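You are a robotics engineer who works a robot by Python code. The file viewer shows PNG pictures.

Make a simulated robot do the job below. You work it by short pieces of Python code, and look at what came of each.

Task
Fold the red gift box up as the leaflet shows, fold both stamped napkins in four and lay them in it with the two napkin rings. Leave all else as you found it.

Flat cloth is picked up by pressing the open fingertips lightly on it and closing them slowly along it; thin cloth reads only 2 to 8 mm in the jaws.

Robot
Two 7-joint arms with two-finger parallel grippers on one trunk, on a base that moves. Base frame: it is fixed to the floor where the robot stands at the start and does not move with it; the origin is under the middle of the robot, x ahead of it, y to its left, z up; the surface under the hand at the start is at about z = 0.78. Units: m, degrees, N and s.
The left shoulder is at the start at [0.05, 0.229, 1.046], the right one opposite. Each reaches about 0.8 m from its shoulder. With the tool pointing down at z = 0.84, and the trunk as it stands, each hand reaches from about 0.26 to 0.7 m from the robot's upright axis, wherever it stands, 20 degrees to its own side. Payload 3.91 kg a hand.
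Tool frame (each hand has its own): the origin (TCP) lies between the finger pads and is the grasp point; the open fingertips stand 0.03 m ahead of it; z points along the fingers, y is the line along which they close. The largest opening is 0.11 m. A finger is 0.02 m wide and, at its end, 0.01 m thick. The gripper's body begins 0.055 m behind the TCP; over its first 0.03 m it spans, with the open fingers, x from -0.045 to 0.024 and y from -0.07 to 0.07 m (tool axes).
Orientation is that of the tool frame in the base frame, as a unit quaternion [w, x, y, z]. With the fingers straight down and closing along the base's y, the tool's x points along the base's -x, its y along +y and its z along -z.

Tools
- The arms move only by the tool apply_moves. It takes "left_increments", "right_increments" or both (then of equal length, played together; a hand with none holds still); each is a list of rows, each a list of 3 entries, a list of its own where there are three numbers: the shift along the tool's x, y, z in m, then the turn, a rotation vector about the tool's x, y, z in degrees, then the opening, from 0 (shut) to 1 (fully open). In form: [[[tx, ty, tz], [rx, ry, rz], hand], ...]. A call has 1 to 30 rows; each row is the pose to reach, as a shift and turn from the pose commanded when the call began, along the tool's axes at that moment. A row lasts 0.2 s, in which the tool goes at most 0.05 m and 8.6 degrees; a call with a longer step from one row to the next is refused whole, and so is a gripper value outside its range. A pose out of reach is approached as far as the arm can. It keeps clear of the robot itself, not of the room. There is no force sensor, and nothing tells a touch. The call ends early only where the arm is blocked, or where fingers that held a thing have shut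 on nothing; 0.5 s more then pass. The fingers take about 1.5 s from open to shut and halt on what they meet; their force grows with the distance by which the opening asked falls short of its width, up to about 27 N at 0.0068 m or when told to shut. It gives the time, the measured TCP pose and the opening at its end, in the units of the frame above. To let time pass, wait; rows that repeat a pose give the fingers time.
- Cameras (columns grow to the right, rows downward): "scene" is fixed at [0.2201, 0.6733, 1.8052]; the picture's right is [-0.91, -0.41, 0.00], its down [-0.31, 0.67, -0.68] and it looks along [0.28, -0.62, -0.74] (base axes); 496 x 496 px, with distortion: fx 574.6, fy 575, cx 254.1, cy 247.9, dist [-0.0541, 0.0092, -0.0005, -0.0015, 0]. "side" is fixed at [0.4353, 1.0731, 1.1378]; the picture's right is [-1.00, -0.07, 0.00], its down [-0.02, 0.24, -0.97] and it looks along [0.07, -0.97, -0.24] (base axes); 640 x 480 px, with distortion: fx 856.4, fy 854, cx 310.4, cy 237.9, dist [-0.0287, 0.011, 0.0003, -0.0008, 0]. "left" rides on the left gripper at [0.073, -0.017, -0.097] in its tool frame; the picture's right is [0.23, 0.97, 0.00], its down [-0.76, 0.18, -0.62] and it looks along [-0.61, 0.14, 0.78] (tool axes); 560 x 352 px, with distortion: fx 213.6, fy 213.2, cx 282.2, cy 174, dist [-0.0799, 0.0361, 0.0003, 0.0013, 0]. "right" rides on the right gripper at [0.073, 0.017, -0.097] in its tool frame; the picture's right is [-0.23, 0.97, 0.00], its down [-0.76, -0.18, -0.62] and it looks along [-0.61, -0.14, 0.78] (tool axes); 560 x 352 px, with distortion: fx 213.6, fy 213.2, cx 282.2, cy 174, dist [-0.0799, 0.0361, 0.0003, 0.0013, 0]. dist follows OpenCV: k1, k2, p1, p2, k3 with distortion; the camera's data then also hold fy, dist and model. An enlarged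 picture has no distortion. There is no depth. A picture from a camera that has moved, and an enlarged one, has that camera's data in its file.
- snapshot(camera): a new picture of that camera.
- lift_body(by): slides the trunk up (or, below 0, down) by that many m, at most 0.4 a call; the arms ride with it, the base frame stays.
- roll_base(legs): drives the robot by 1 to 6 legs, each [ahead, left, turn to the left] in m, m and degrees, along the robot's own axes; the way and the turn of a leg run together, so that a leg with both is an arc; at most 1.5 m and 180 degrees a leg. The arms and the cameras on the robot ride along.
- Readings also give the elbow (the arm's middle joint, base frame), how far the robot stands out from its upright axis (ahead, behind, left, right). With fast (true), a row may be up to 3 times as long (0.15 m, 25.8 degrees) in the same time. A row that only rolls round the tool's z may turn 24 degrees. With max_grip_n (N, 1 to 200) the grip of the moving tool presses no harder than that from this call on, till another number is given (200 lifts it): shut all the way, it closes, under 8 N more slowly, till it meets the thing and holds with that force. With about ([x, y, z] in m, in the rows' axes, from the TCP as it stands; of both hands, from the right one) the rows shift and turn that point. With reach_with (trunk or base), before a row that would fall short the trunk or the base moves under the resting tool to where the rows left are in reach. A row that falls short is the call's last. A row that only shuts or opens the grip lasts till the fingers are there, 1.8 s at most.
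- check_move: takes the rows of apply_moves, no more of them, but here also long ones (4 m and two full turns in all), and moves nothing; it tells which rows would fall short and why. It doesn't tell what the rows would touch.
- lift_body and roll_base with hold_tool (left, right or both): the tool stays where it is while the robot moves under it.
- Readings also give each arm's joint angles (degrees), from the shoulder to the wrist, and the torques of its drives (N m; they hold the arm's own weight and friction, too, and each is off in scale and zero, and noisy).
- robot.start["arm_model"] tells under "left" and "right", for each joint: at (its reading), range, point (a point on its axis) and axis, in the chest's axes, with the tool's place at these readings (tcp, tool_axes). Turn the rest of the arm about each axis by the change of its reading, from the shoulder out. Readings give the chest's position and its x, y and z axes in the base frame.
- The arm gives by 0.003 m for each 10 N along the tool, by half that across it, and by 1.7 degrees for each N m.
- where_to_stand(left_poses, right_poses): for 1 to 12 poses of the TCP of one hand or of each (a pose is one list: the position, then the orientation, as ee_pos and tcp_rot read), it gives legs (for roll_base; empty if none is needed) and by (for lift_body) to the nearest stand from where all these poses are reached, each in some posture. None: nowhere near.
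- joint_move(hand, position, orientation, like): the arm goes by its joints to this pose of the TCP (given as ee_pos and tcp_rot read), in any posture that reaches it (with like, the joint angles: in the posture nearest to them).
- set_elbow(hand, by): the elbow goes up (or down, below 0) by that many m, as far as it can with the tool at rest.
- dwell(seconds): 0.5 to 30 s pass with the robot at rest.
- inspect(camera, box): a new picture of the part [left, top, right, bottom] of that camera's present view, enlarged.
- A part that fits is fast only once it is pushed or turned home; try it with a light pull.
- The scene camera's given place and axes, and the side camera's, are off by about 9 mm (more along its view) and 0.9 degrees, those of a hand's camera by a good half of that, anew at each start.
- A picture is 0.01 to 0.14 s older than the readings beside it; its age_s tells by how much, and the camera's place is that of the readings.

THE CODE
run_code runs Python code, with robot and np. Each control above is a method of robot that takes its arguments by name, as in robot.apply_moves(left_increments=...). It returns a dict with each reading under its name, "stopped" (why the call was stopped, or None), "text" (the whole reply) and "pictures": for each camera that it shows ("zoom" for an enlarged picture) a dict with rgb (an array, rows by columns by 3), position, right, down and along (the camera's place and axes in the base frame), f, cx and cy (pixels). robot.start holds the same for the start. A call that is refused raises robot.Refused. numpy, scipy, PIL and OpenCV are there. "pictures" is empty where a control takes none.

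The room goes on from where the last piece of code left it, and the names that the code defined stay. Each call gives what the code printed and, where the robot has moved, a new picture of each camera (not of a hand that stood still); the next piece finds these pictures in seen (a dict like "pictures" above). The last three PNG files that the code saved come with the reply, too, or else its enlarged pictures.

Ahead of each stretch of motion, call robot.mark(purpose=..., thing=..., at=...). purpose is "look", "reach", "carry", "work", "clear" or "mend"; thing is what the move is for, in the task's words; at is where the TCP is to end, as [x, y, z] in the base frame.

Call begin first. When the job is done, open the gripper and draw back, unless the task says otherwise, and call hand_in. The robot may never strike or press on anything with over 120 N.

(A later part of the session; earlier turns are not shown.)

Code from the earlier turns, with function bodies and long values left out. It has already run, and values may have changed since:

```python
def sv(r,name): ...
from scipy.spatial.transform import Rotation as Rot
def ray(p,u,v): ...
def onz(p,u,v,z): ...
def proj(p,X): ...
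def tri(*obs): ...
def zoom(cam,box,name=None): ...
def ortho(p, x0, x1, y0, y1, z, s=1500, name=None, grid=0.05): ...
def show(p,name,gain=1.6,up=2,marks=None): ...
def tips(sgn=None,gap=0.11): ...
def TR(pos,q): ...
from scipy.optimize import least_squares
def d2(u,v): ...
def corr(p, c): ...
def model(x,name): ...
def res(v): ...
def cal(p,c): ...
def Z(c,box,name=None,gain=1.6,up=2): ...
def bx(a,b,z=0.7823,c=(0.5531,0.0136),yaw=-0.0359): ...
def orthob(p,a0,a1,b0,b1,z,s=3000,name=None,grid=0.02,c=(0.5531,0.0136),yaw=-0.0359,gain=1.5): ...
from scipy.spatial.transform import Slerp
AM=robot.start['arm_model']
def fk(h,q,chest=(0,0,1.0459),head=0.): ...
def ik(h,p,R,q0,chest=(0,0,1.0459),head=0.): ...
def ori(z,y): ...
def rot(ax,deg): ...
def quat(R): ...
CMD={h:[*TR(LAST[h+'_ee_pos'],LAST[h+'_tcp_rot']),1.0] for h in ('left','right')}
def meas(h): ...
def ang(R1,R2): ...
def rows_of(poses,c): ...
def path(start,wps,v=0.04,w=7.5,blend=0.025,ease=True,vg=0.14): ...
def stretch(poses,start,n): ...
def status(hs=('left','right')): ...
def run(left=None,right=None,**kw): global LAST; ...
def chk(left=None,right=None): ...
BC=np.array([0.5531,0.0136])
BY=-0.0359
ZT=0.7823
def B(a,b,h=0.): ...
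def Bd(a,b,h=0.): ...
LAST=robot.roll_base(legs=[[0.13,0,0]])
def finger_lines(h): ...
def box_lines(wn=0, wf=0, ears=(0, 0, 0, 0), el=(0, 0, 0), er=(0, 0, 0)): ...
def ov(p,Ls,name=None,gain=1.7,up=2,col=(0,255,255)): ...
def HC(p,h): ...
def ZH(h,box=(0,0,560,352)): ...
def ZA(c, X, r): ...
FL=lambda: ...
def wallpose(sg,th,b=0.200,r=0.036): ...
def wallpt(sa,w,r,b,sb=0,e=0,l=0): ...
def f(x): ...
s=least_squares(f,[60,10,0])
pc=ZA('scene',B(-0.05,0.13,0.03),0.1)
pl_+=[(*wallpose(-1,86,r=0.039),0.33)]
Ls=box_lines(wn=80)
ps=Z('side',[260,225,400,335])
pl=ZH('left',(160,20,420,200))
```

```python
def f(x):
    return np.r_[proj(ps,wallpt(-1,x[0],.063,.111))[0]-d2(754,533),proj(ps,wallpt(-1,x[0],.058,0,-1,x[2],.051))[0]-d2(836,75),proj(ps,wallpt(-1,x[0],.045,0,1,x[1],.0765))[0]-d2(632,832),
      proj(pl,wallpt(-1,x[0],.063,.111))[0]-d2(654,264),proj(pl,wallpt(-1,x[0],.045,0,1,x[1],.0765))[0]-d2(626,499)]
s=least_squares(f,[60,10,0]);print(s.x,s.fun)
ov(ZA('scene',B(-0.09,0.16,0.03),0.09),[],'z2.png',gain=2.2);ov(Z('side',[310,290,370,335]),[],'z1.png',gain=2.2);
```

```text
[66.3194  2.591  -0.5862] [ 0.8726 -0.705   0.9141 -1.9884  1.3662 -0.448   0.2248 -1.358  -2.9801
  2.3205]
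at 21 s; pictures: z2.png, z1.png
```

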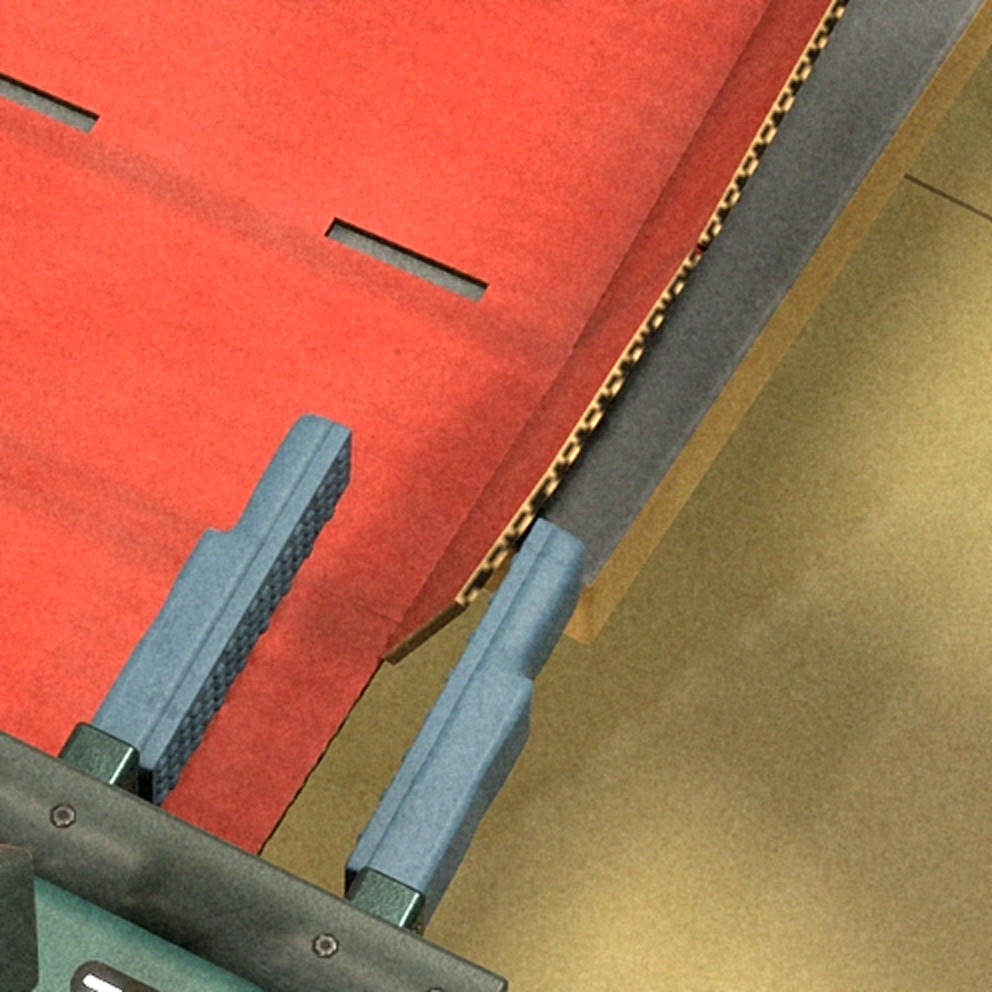

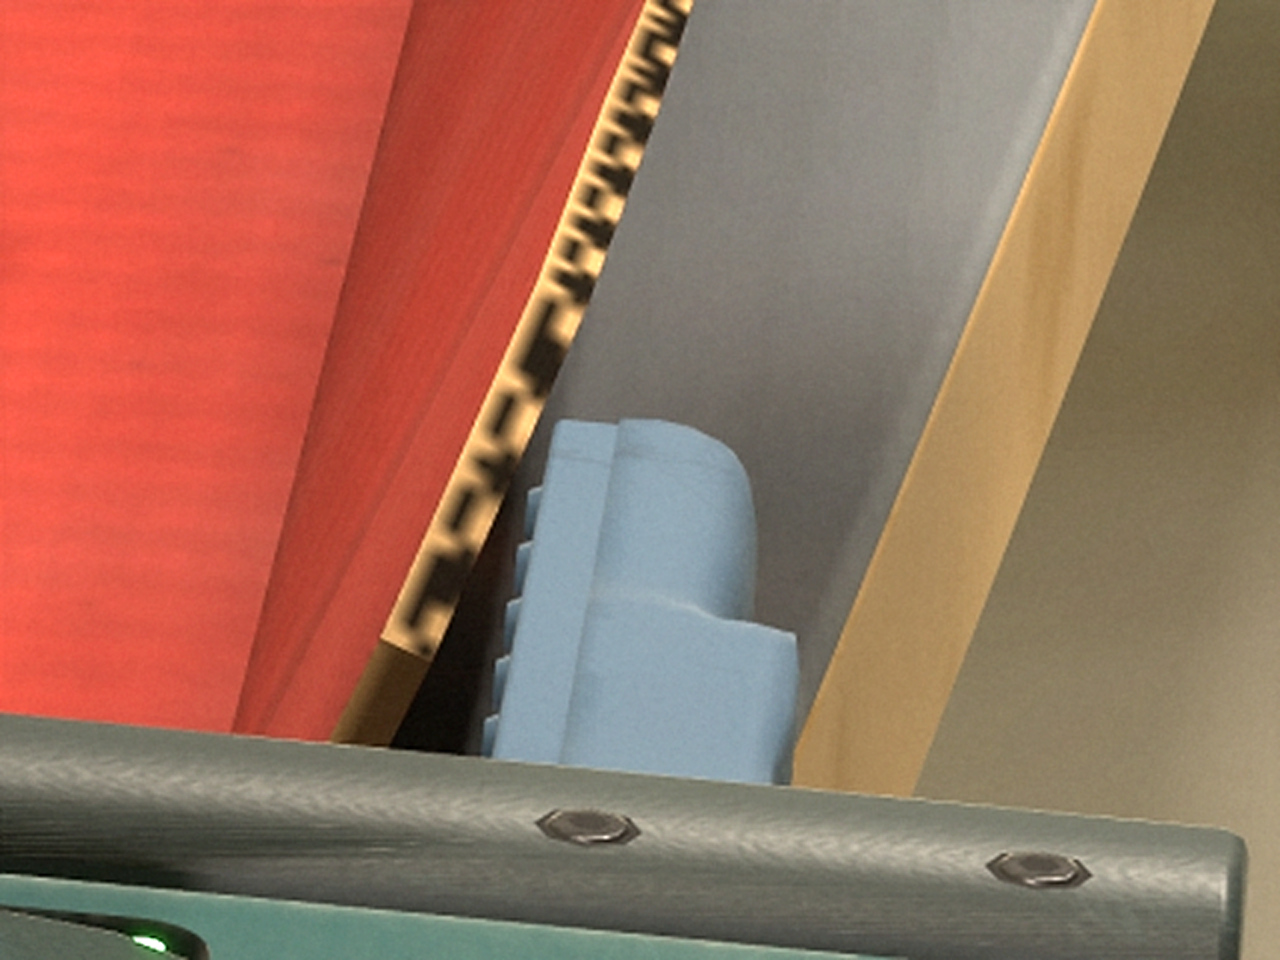

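```python
def tipose(t,R): return np.array(t)-0.03*R[:,2],R
def RT(tilt,sb=1): # tool down, leaning so that its body stands out toward end sb
    return rot(Bd(1,0,0),-sb*tilt)@ori((0,0,-1),Bd(0,1,0))
R25=RT(25);print(R25[:,2])
R0=CMD['left'][1];Rm=Slerp([0,1],Rot.from_matrix([R0,R25]))(0.55).as_matrix()
robot.mark(purpose='reach',thing='red gift box',at=[float(x) for x in tipose(B(-0.135,0.08,0.045),R25)[0]])
pl_=path(CMD['left'],[(CMD['left'][0]+Bd(-0.004,0.04,0.008),R0,0.33,0.02),(*tipose(B(-0.15,0.175,0.095),Rm),0.15),(*tipose(B(-0.135,0.08,0.045),R25),0.0)],blend=0.03)
chk(left=pl_)
run(left=pl_);status()
Ls=box_lines(wn=66)
ps=Z('side',[260,225,400,335]);ov(ps,Ls+FL(),'z1.png',gain=2.2)
```

```text
[-0.0152 -0.4223 -0.9063]
18 rows: every row is in reach
left pos [0.4216 0.1105 0.8545] err mm [ 0.1 -0.6  0. ] ang 0.2 gap 0.0 q [40.1, 45.1, -40.5, 139.8, 80.6, -96.0, 75.5] tq [11.12, 2.04, 4.83, 1.71, 0.05, 0.54, 0.13] elb [0.3391, 0.4401, 0.881]
right pos [ 0.5528 -0.0266  0.8152] err mm [ 1.1 -0.2  4.4] ang 0.4 gap 0.1098 q [95.6, 19.0, -103.9, 99.6, -87.0, 77.2, -98.1] tq [9.98, 0.89, 3.68, 1.52, 0.23, -0.32, 0.04] elb [0.48, -0.3111, 1.07]
t 25.3 chest [0.1308, -0.0001, 1.0456] base [0.1315, 0.002, -0.0]
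at 25 s; pictures: scene, left, side, z1.png
```

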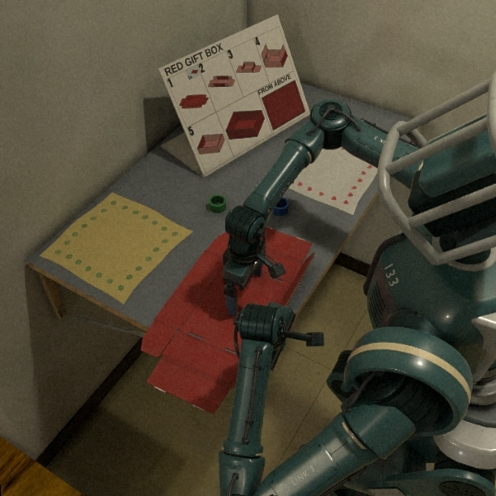

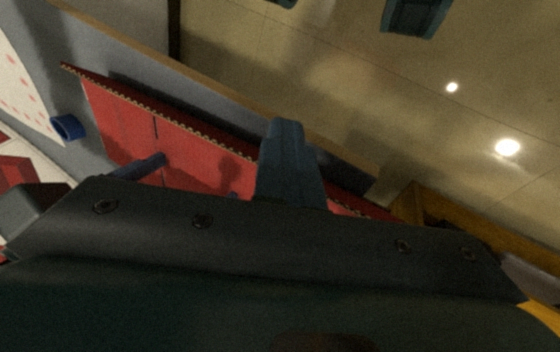

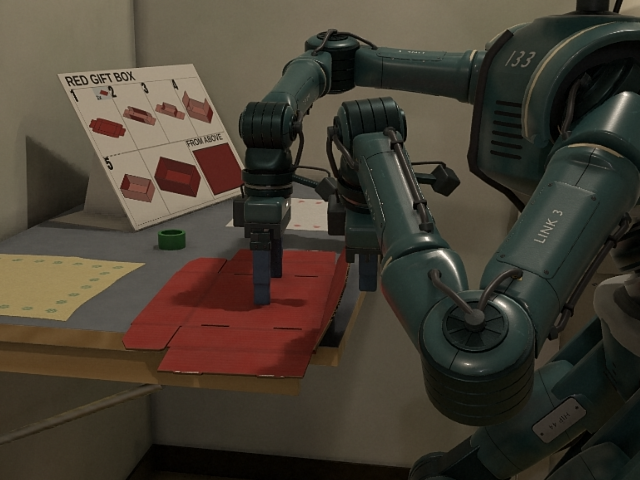

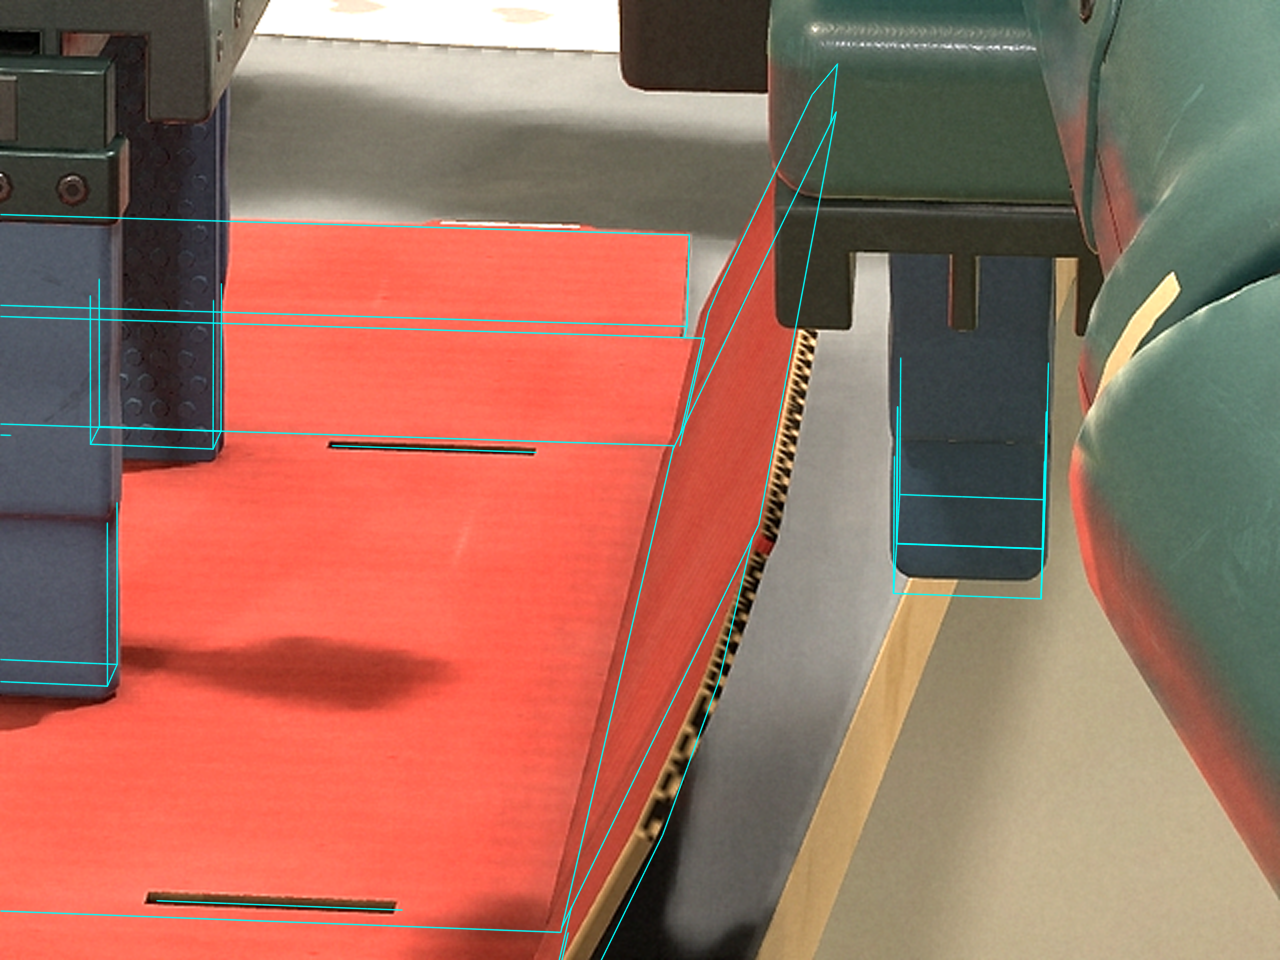

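```python
def wallpush(sg,w,b=0.08,r=0.045,R=None):
    R=R25 if R is None else R
    w=np.radians(w);u=np.array([sg*np.cos(w),np.sin(w)]);n=np.array([-sg*np.sin(w),np.cos(w)])
    c=np.array([sg*0.082,-0.0005])+u*r-n*0.0018
    return tipose(B(c[0]+sg*0.009,b,c[1]+0.0015),R)
robot.mark(purpose='work',thing='red gift box',at=[float(x) for x in wallpush(-1,168)[0]])
pl_=path(CMD['left'],[(*wallpush(-1,w),0.0,0.014) for w in np.arange(90,141,10)],blend=0.003)
run(left=pl_);status(['left'])
for w in (149,157,164,170):
    run(left=path(CMD['left'],[(*wallpush(-1,w),0.0,0.008)],ease=False));status(['left'])
    e=meas('left')[0]-CMD['left'][0]
    if np.linalg.norm(e)>0.003: break
print(w)
Ls=box_lines(wn=w)
ps=Z('side',[220,260,380,380]);ov(ps,Ls+FL(),'z1.png',gain=2.2);ov(ZH('right'),Ls,'z2.png');
```

```text
left pos [0.4985 0.1086 0.8408] err mm [-0.3  0.3  0. ] ang 0.2 gap 0.0 q [44.4, 40.3, -42.8, 123.1, 79.0, -95.5, 64.2] tq [15.65, 1.1, 6.22, 1.13, -0.37, 0.73, 0.05] elb [0.3621, 0.4201, 0.8812]
t 27.3 chest [0.1306, -0.0, 1.0455] base [0.1315, 0.002, -0.0]
left pos [0.5028 0.1079 0.8353] err mm [-0.3 -0.2  0.1] ang 0.2 gap 0.0 q [44.1, 40.1, -43.3, 122.1, 78.3, -94.9, 63.2] tq [15.23, 1.19, 6.47, 1.47, -0.4, 0.77, 0.11] elb [0.3621, 0.4181, 0.879]
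t 27.8 chest [0.1306, -0.0, 1.0455] base [0.1315, 0.002, -0.0]
left pos [0.506  0.1087 0.8303] err mm [-0.2  0.7  0.6] ang 0.2 gap 0.0 q [43.7, 40.1, -43.5, 121.2, 77.7, -94.4, 62.2] tq [14.82, 1.04, 6.14, 1.18, -0.49, 0.95, 0.05] elb [0.3609, 0.418, 0.878]
t 28.4 chest [0.1306, -0.0, 1.0456] base [0.1315, 0.002, -0.0]
left pos [0.5082 0.1078 0.8252] err mm [-0.  -0.2  0.6] ang 0.1 gap 0.0 q [43.2, 40.0, -43.9, 120.6, 77.1, -93.8, 61.6] tq [13.47, 1.94, 6.1, 1.46, -0.51, 0.64, 0.08] elb [0.36, 0.4181, 0.876]
t 29.0 chest [0.1306, -0.0, 1.0456] base [0.1315, 0.002, -0.0]
left pos [0.5089 0.1085 0.8212] err mm [-0.6  0.6  1.1] ang 0.1 gap 0.0 q [42.8, 40.0, -44.1, 120.3, 76.7, -93.3, 60.9] tq [14.5, 1.3, 5.99, 1.28, -0.48, 0.68, 0.15] elb [0.3577, 0.418, 0.8748]
t 29.7 chest [0.1305, 0.0001, 1.0456] base [0.1315, 0.002, -0.0]
170
at 30 s; pictures: scene, left, side, z1.png, z2.png
```

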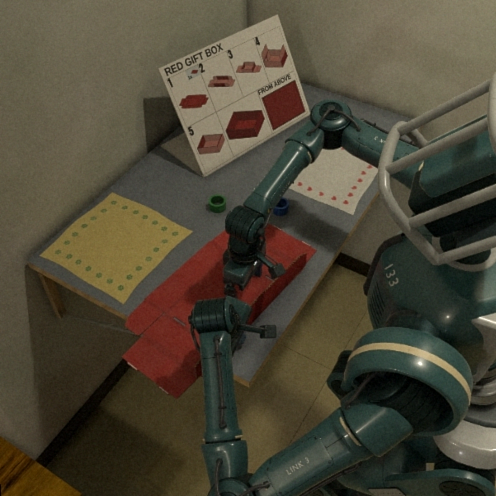

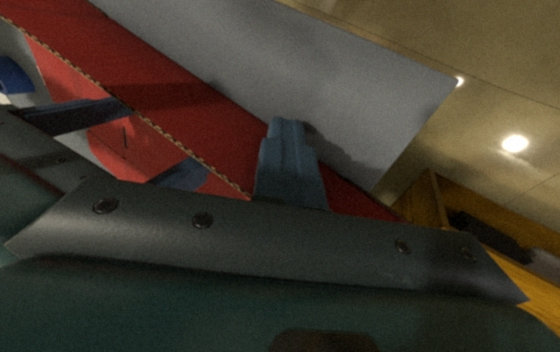

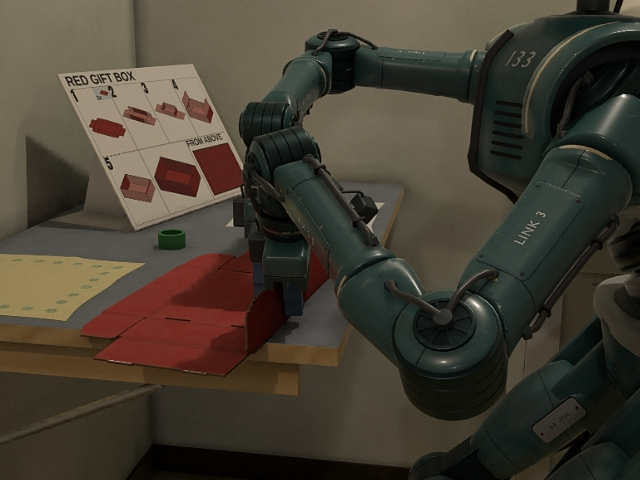

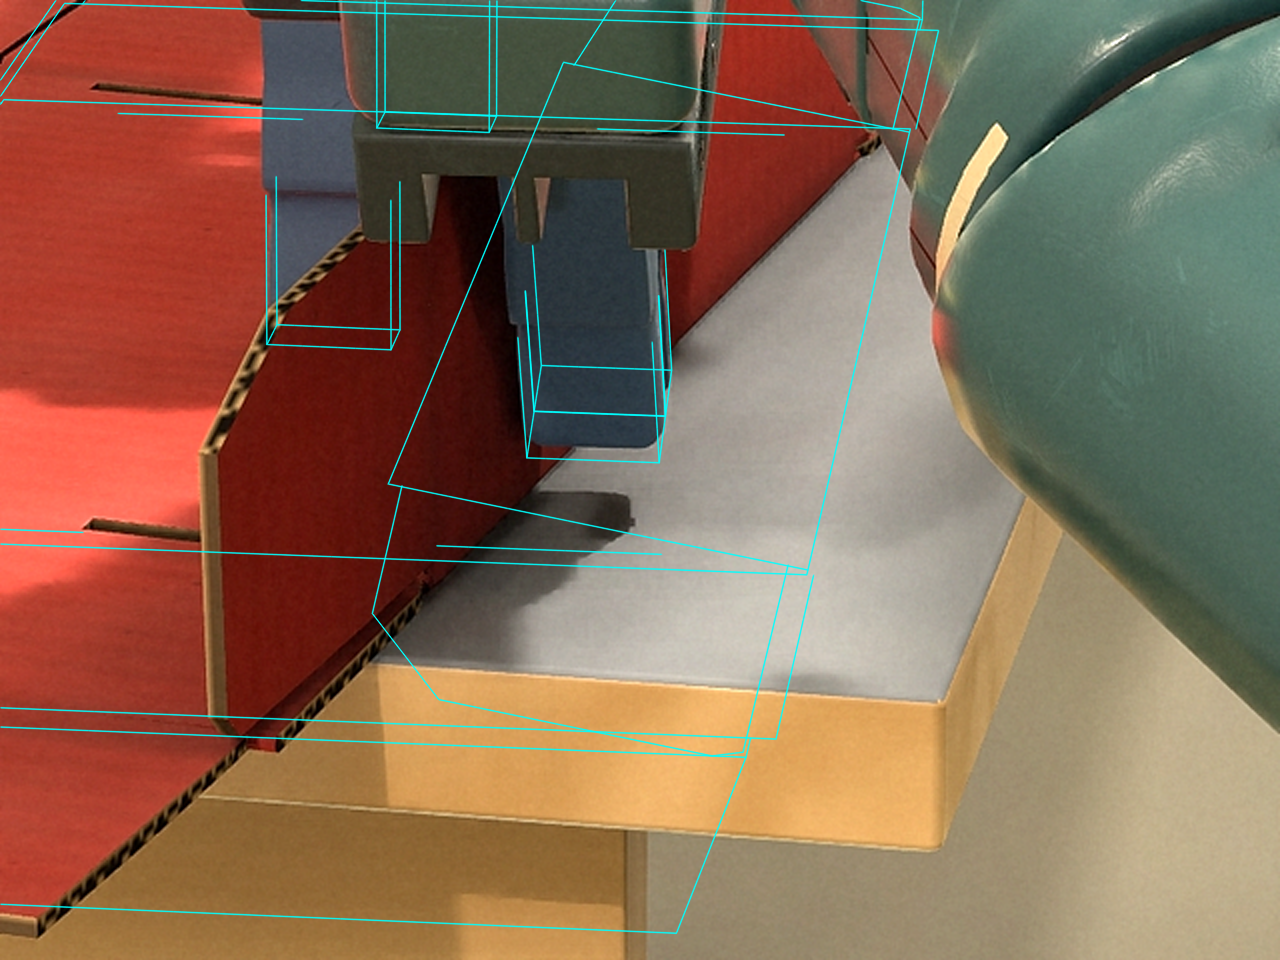

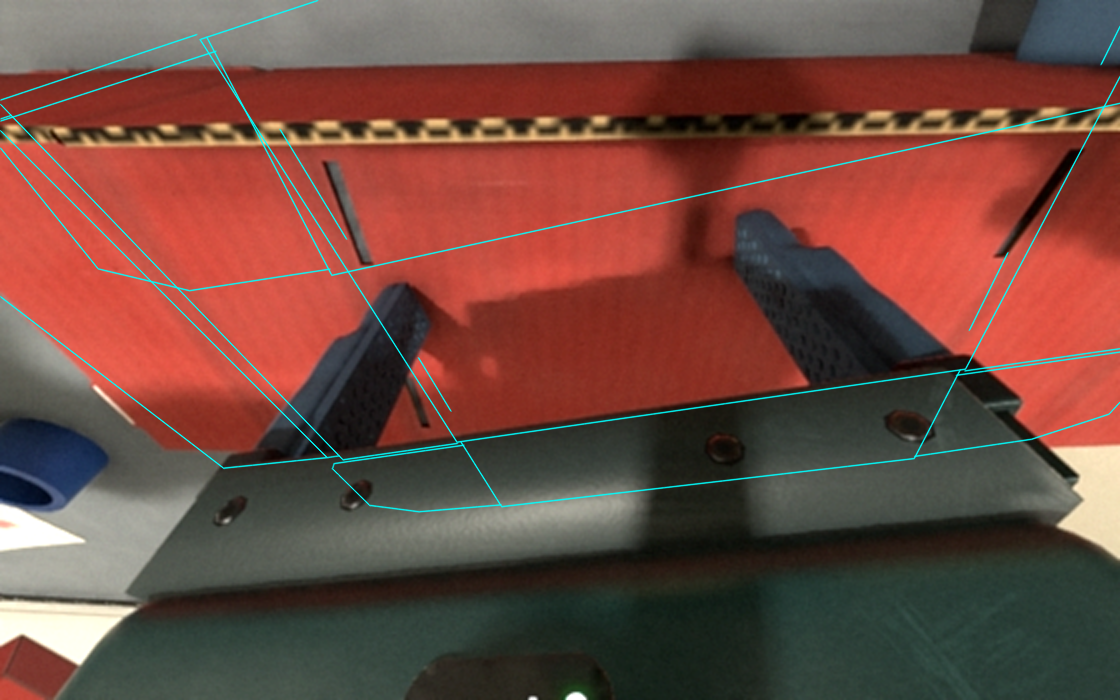

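```python
def fitbox(obs,x0=None):
    # obs: (pic,(a,b,h),u,v) displayed coords
    def f(x):
        return np.concatenate([(proj(p,bx(q[0],q[1],ZT+q[2],x[:2],x[2]))[0]-d2(u,w))*((bx(q[0],q[1],ZT,x[:2],x[2])-p['position'])@p['along'])/p['f']*1000 for p,q,u,w in obs])
    s=least_squares(f,np.r_[BC,BY] if x0 is None else x0);print('box',s.x[:2],'yaw',np.degrees(s.x[2]).round(2),'res mm',s.fun.round(1));return s.x
prr=ZH('right');ps=Z('side',[220,260,380,380])
x=fitbox([(prr,(-.060,-.1068,0),331,162),(prr,(-.0265,-.1068,0),366,264),(prr,(.060,-.1068,0),425,426),(prr,(-.0265,.1068,0),1001,256),(ps,(.060,.1068,0),88,523),(ps,(.060,-.1068,0),94,86)])
BC=x[:2];BY=x[2]
def tob(X): X=np.array(X);d=X[:2]-BC;c,s=np.cos(BY),np.sin(BY);return np.array([c*d[0]+s*d[1],-s*d[0]+c*d[1],X[2]-ZT])
pR_,RR_=meas('right');print([tob(pR_+RR_@[0,s*0.06,0.03]) for s in(-1,1)],tob(meas('left')[0]))
ov(Z('side',[70,230,380,400]),box_lines(wn=88),'z1.png');ov(Z('scene',[100,190,340,430]),box_lines(wn=88),'z2.png');
```

```text
box [0.5632 0.0021] yaw -2.87 res mm [-18.3   2.4 -11.5   1.7   4.7   0.4   7.9 -35.7 -43.6  -4.5  -2.5   1.2]
[array([-0.0083, -0.0889,  0.0029]), array([-0.0095,  0.0311,  0.0029])] [-0.0596  0.1035  0.0389]
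at 30 s; pictures: z1.png, z2.png
```

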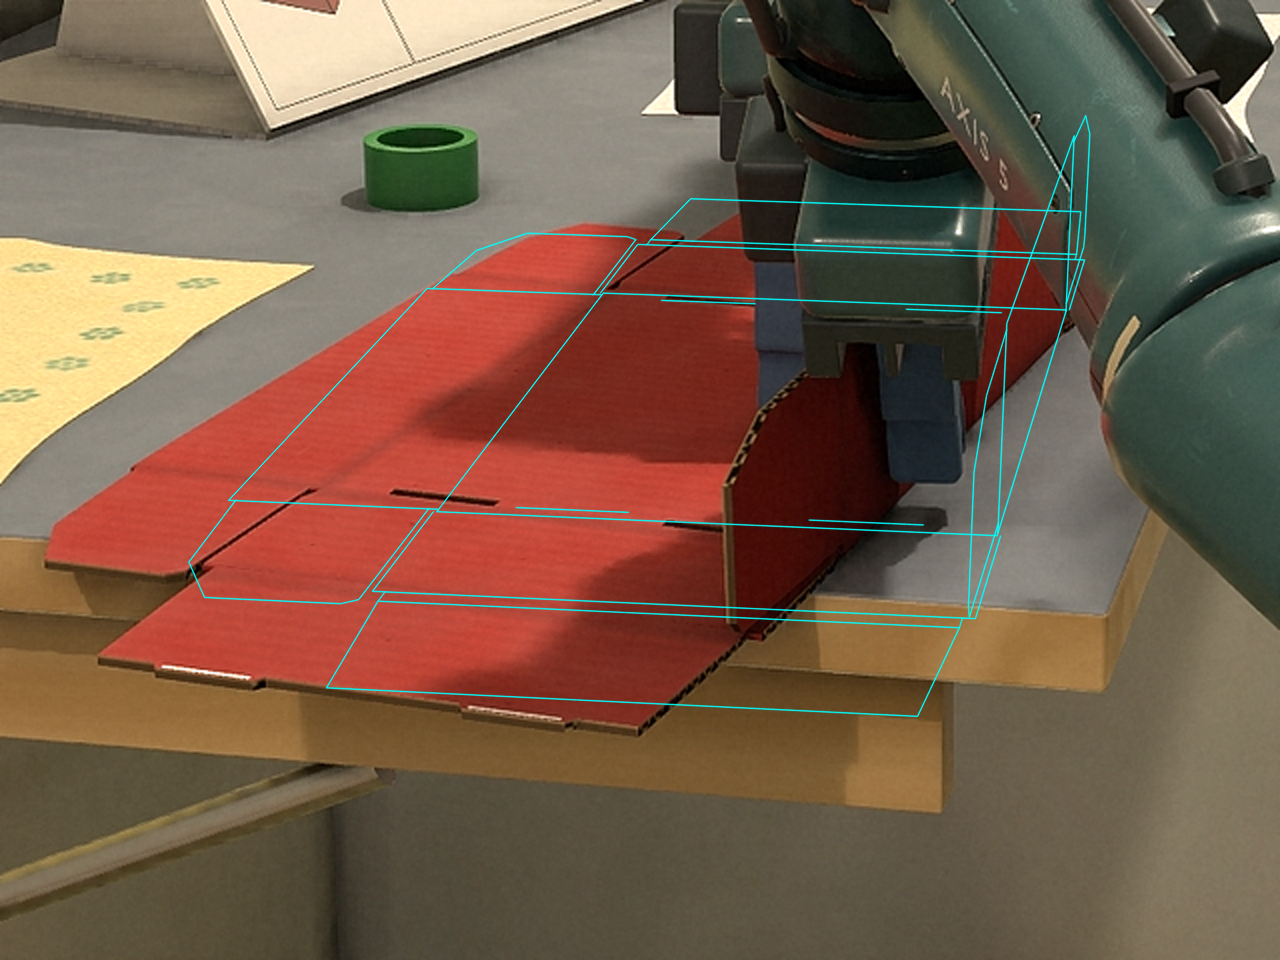

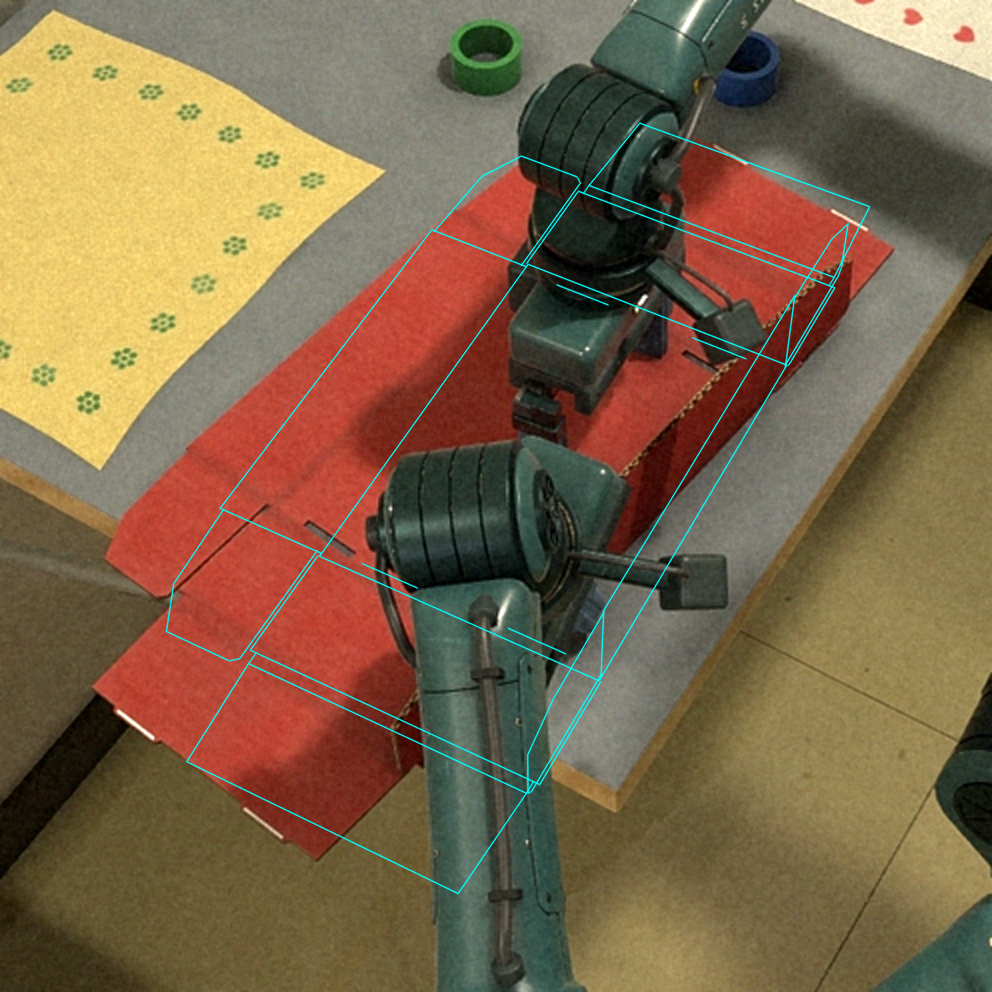

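```python
ps2=Z('side',[70,230,380,400]);pc=Z('scene',[100,190,340,430])
x=fitbox([(prr,(-.060,-.1068,0),331,162),(prr,(-.0265,-.1068,0),366,264),(prr,(.060,-.1068,0),425,426),(prr,(-.0265,.1068,0),1001,256),(ps,(-.0265,.1068,0),88,523),(ps,(.060,-.1068,0),94,86),(ps2,(.076,.244,0),98,657),(ps2,(-.076,.244,0),638,728),(pc,(.076,.244,0),94,689),(pc,(-.076,-.244,0),893,247)])
BC=x[:2];BY=x[2]
print([tob(pR_+RR_@[0,s*0.06,0.03]) for s in(-1,1)],tob(meas('left')[0]))
ov(ps2,box_lines(wn=88),'z1.png');ov(prr,box_lines(wn=88),'z2.png');
```

```text
box [0.5835 0.0067] yaw -13.76 res mm [-0.8 -0.7  0.1 -0.3  0.6  0.1 -0.7 -1.  -0.2  0.4 -0.6  0.1  0.1 -0.3
  0.4 -0.1 -0.7 -0.7 -0.7  0.5]
[array([-0.01  , -0.0982,  0.0029]), array([-0.0339,  0.0194,  0.0029])] [-0.0967  0.0811  0.0389]
at 30 s; pictures: z1.png, z2.png
```

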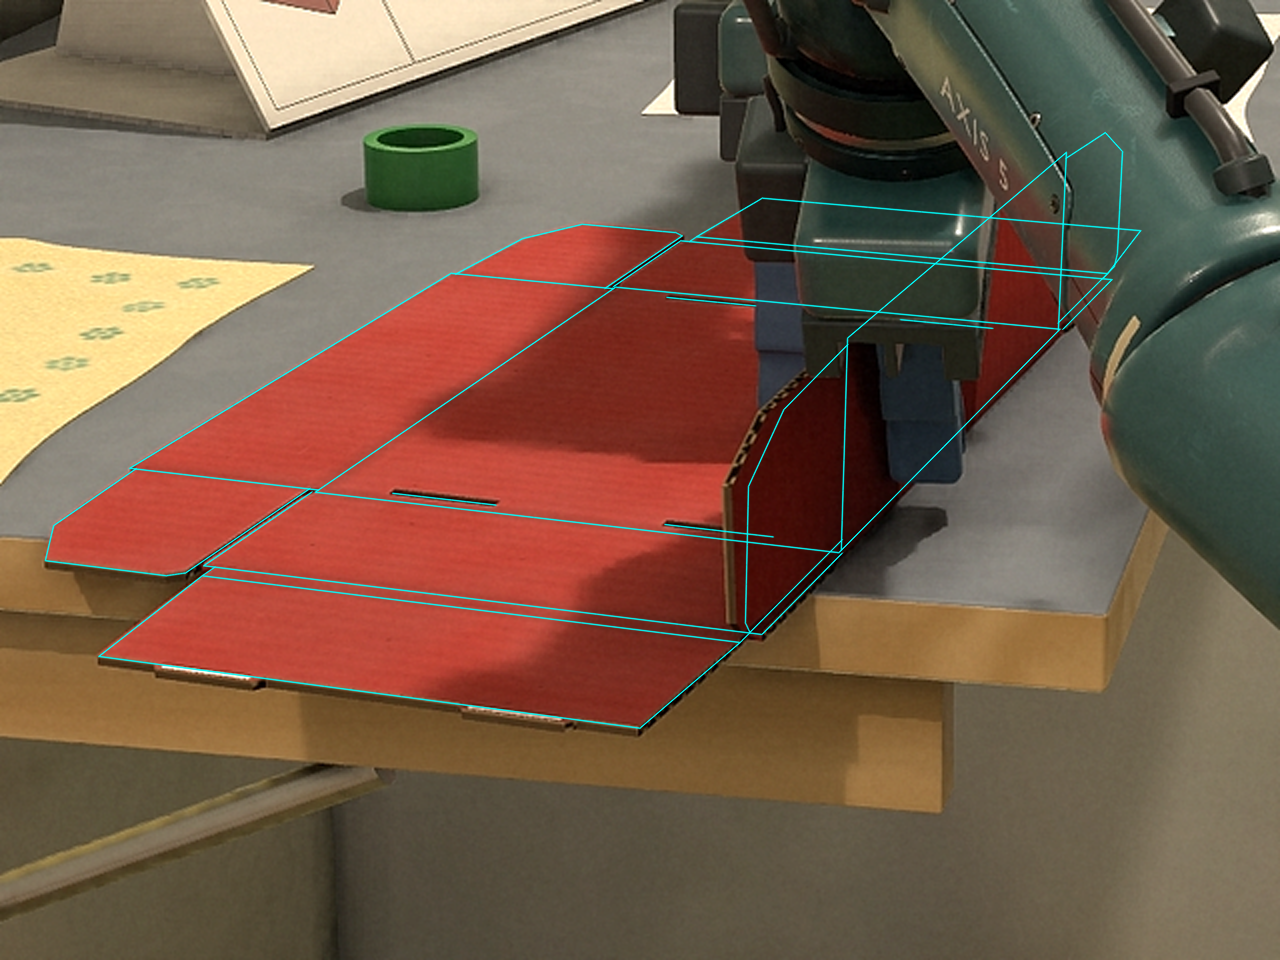

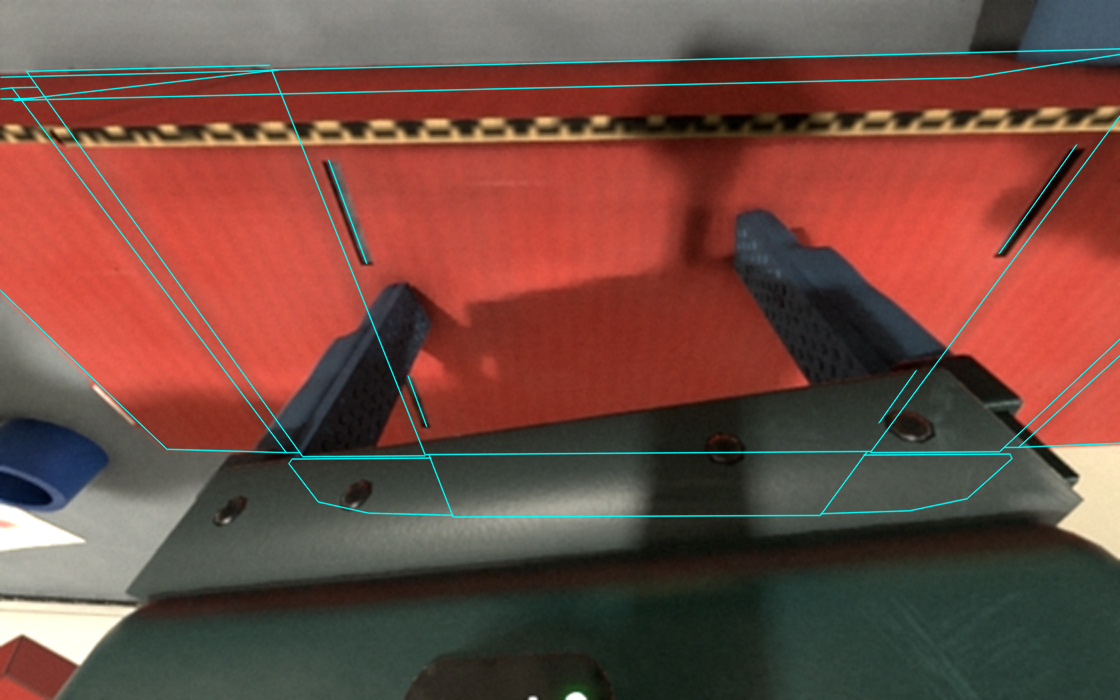

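```python
RD=ori((0,0,-1),Bd(0,1,0));R25=RT(25)
robot.mark(purpose='mend',thing='red gift box',at=[float(x) for x in B(0,-0.035,0.033)])
pl_=path(CMD['left'],[(CMD['left'][0]+Bd(-0.018,0,0.004),None,0.0,0.012),(*tipose(B(-0.126,0.08,0.052),R25),0.0,0.02)],blend=0.01)
c=CMD['right']
pr_=[tuple(c)]*3+path(c,[(c[0]+[0,0,0.011],None,1.0,0.008),(B(0,-0.035,0.040),RD,1.0,0.015),(B(0,-0.035,0.024),RD,1.0,0.005)],blend=0.003)
run(left=pl_,right=pr_);status()
Ls=box_lines(wn=66)
ps=Z('side',[70,230,380,400]);ov(ps,Ls+FL(),'z1.png');prr=ZH('right');ov(prr,Ls,'z2.png');
```

```text
left pos [0.4826 0.1265 0.8624] err mm [-0.6 -0.2  0.9] ang 0.1 gap 0.0 q [46.5, 42.9, -40.7, 123.7, 87.6, -99.3, 54.1] tq [13.52, 1.96, 5.61, 1.61, 0.19, 0.41, 0.06] elb [0.3618, 0.4309, 0.8951]
right pos [ 0.5756 -0.0269  0.815 ] err mm [0.4 0.4 8.7] ang 0.4 gap 0.1102 q [95.0, 17.9, -103.7, 94.0, -86.2, 77.6, -91.1] tq [7.24, -0.01, 1.55, 0.36, -0.33, -0.77, 0.12] elb [0.4819, -0.3047, 1.0669]
t 32.1 chest [0.1297, -0.0002, 1.046] base [0.1314, 0.0019, -0.0]
at 32 s; pictures: scene, right, left, side, z1.png, z2.png
```

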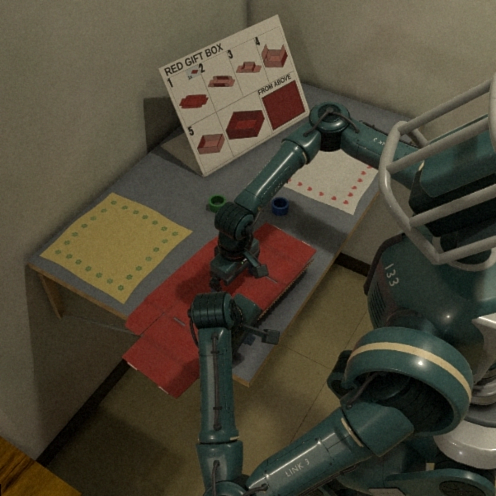

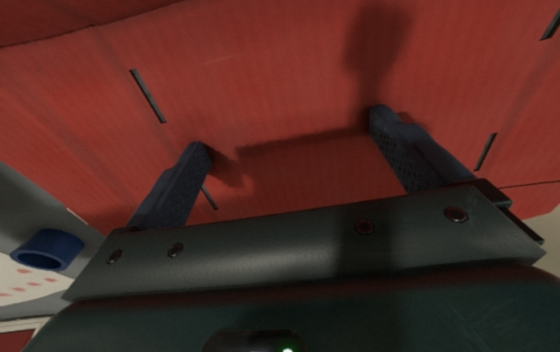

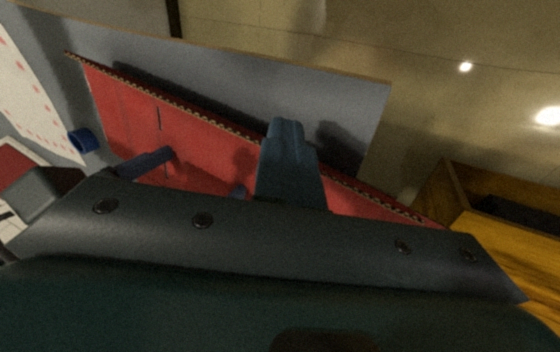

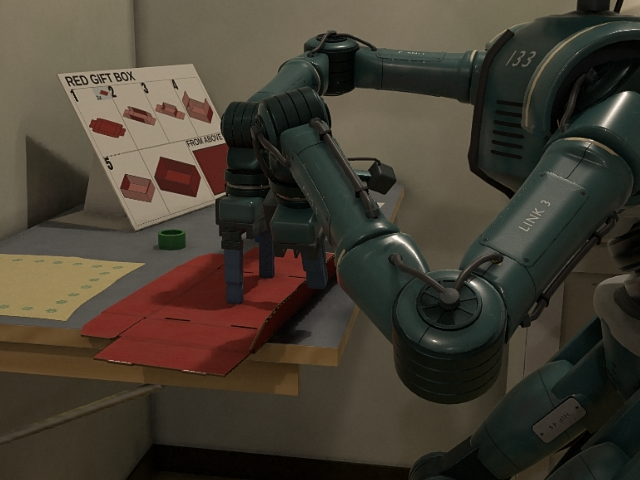

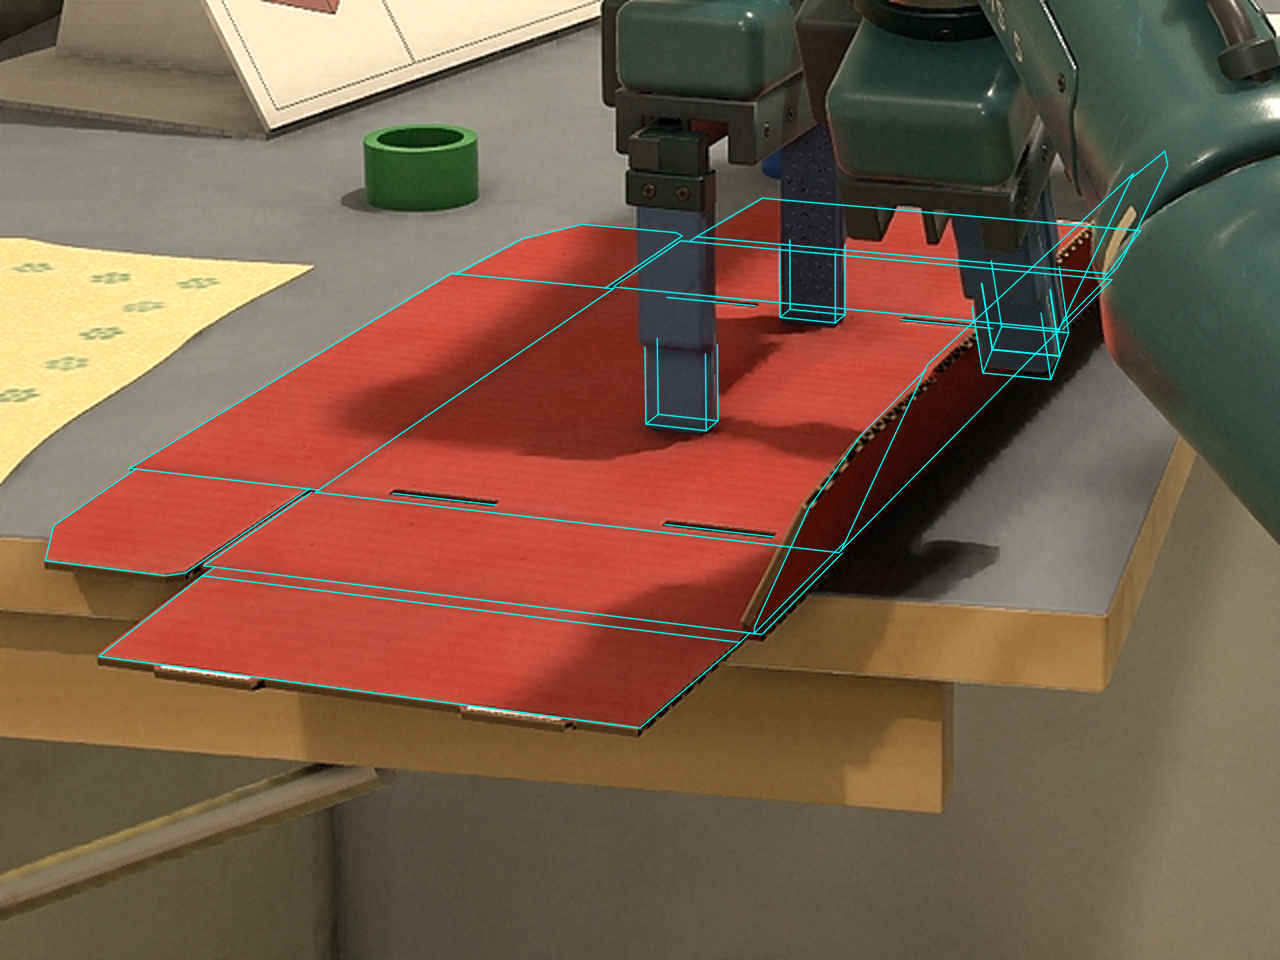

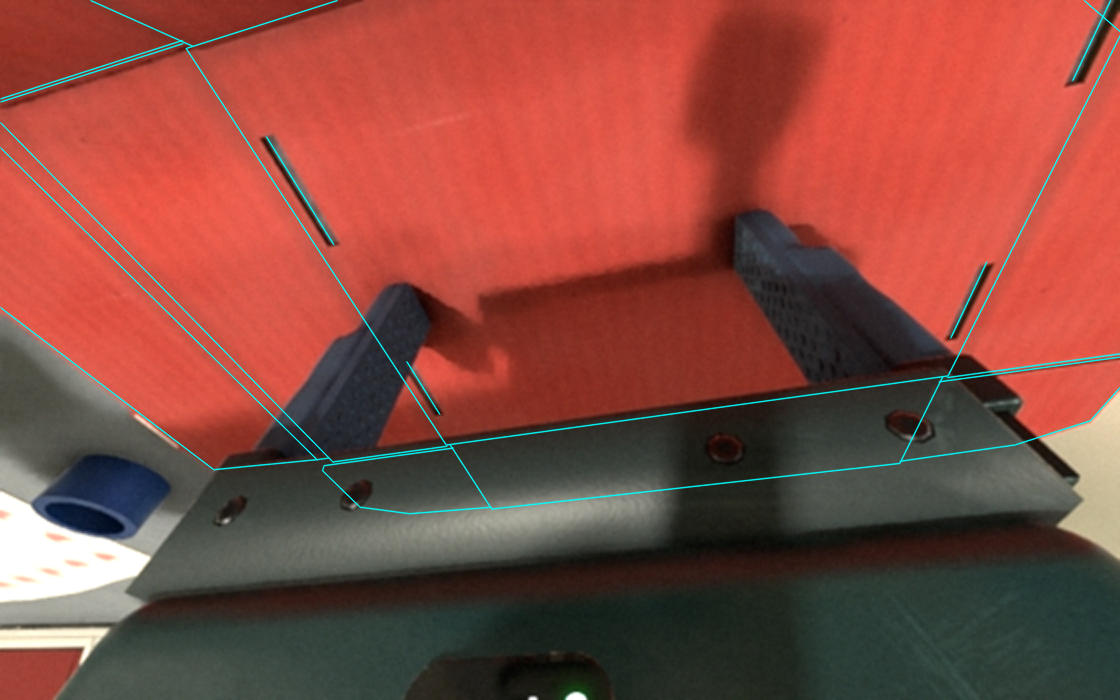

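```python
def axes(h,q=None):
    q=LAST[h+'_joint angles'] if q is None else q
    m=AM[h];T=np.eye(4);out=[];C=np.array(LAST['chest axes']).T
    for i in range(7):
        a=np.array(m['axis'][i]);a=a/np.linalg.norm(a);p=np.array(m['point'][i])
        out.append((C@(T@np.r_[p,1])[:3]+LAST['chest position'],C@T[:3,:3]@a))
        R=Rot.from_rotvec(a*np.radians(q[i]-m['at'][i])).as_matrix();M=np.eye(4);M[:3,:3]=R;M[:3,3]=p-R@p;T=T@M
    return out
ax=axes('right')
for nm,X,F in (('up at +b finger',B(0,0.025),[0,0,1]),('up at -b finger',B(0,-0.095),[0,0,1]),('+a',B(0,-0.035),Bd(1,0,0)),('+b',B(0,-0.035),Bd(0,1,0))):
    print(nm,np.array([-a@np.cross(X-p,F) for p,a in ax]))
print(np.array(LAST['right_joint torques'])-[13.9,2.3,5.9,0.7,0.09,0.05,0.1])
print(Rot.from_matrix(meas('right')[1]@CMD['right'][1].T).as_rotvec(degrees=True))
ov(Z('side',[210,255,300,320]),[],'z1.png',gain=2.4);
```

```text
up at +b finger [-0.4098 -0.0229 -0.372   0.0293 -0.0007  0.06   -0.0003]
up at -b finger [-0.3811 -0.0126 -0.2528  0.0212  0.0016 -0.06    0.0003]
+a [-0.2561 -0.2833  0.0055  0.3468  0.2174  0.004   0.    ]
+b [-0.063   0.3119 -0.2904 -0.0062 -0.0041  0.2226 -0.0006]
[-6.66 -2.31 -4.35 -0.34 -0.42 -0.82  0.02]
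[-0.0412 -0.3413  0.2047]
at 32 s; pictures: z1.png
```

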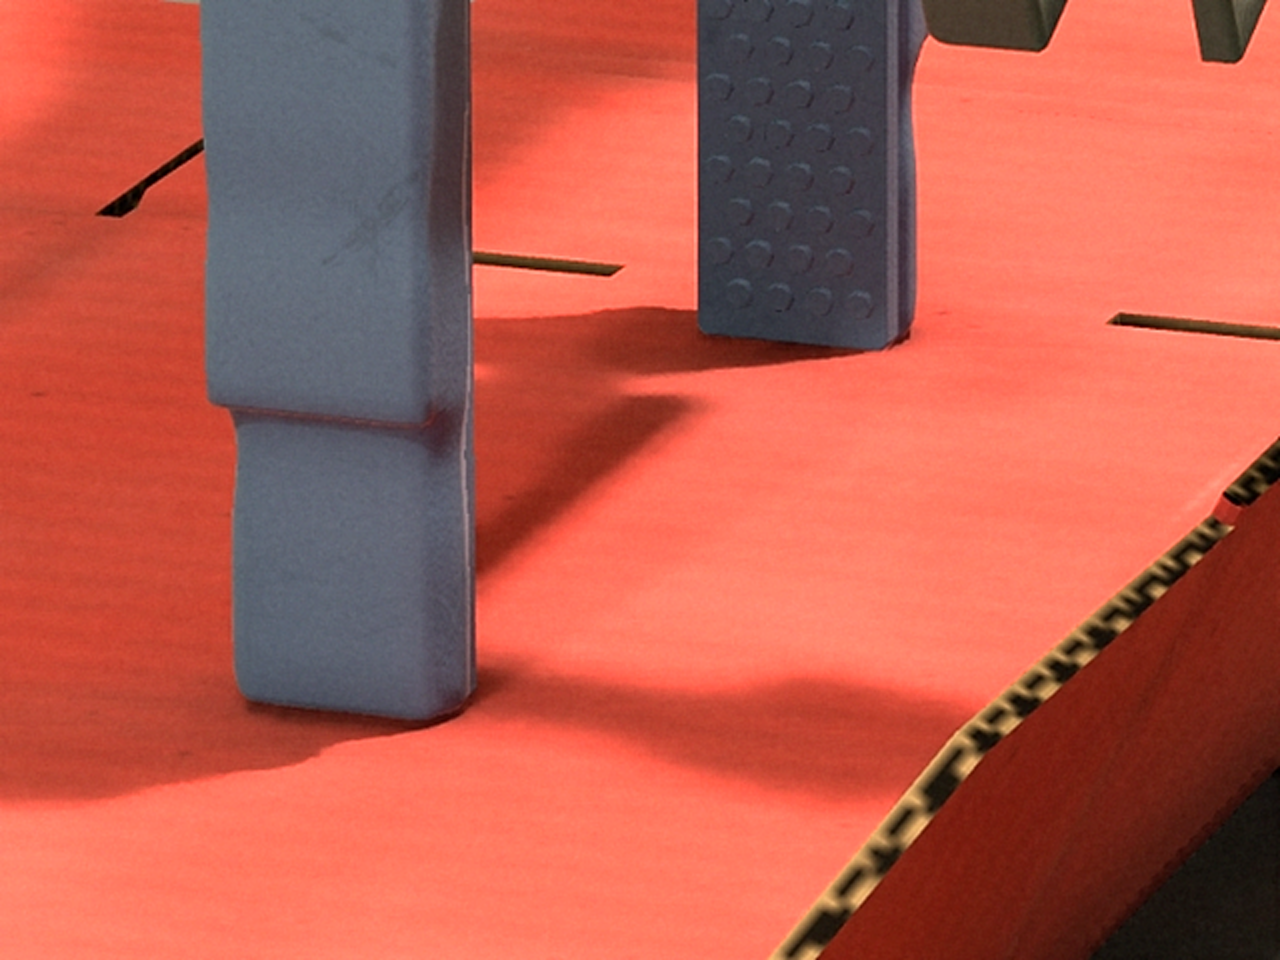

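```python
robot.mark(purpose='work',thing='red gift box',at=[float(x) for x in wallpush(-1,132,r=0.052)[0]])
RH=rot(Bd(1,0,0),-0.3)@RD
print((RH@[0,0.06,0]))
pr_=path(CMD['right'],[(B(0,-0.035,0.0215),RH,1.0,0.004)],ease=False)
pl_=path(CMD['left'],[(*wallpush(-1,w,r=r),0.0,0.013) for w,r in ((90,.055),(100,.055),(110,.054),(120,.053),(132,.052))],blend=0.003)
run(left=pl_,right=pr_);status()
Ls=box_lines(wn=132)
ps=Z('side',[70,230,380,400]);ov(ps,Ls+FL(),'z1.png');prr=ZH('right');ov(prr,Ls,'z2.png');
```

```text
[ 0.0143  0.0583 -0.0003]
left pos [0.5486 0.1105 0.8519] err mm [-1.1  0.1  1.6] ang 0.2 gap 0.0 q [51.9, 35.3, -44.5, 107.8, 83.8, -99.6, 46.3] tq [15.74, 0.99, 5.86, 1.49, -0.3, 0.58, 0.04] elb [0.395, 0.397, 0.8961]
right pos [ 0.5757 -0.0269  0.8149] err mm [ 0.5  0.4 11.1] ang 0.4 gap 0.1102 q [94.9, 17.9, -103.6, 93.8, -86.1, 77.7, -91.3] tq [5.56, 0.72, -0.63, 0.82, -0.2, -0.47, 0.14] elb [0.4819, -0.3047, 1.0669]
t 34.0 chest [0.1293, -0.0001, 1.0457] base [0.1315, 0.002, -0.0]
at 34 s; pictures: scene, left, side, z1.png, z2.png
```

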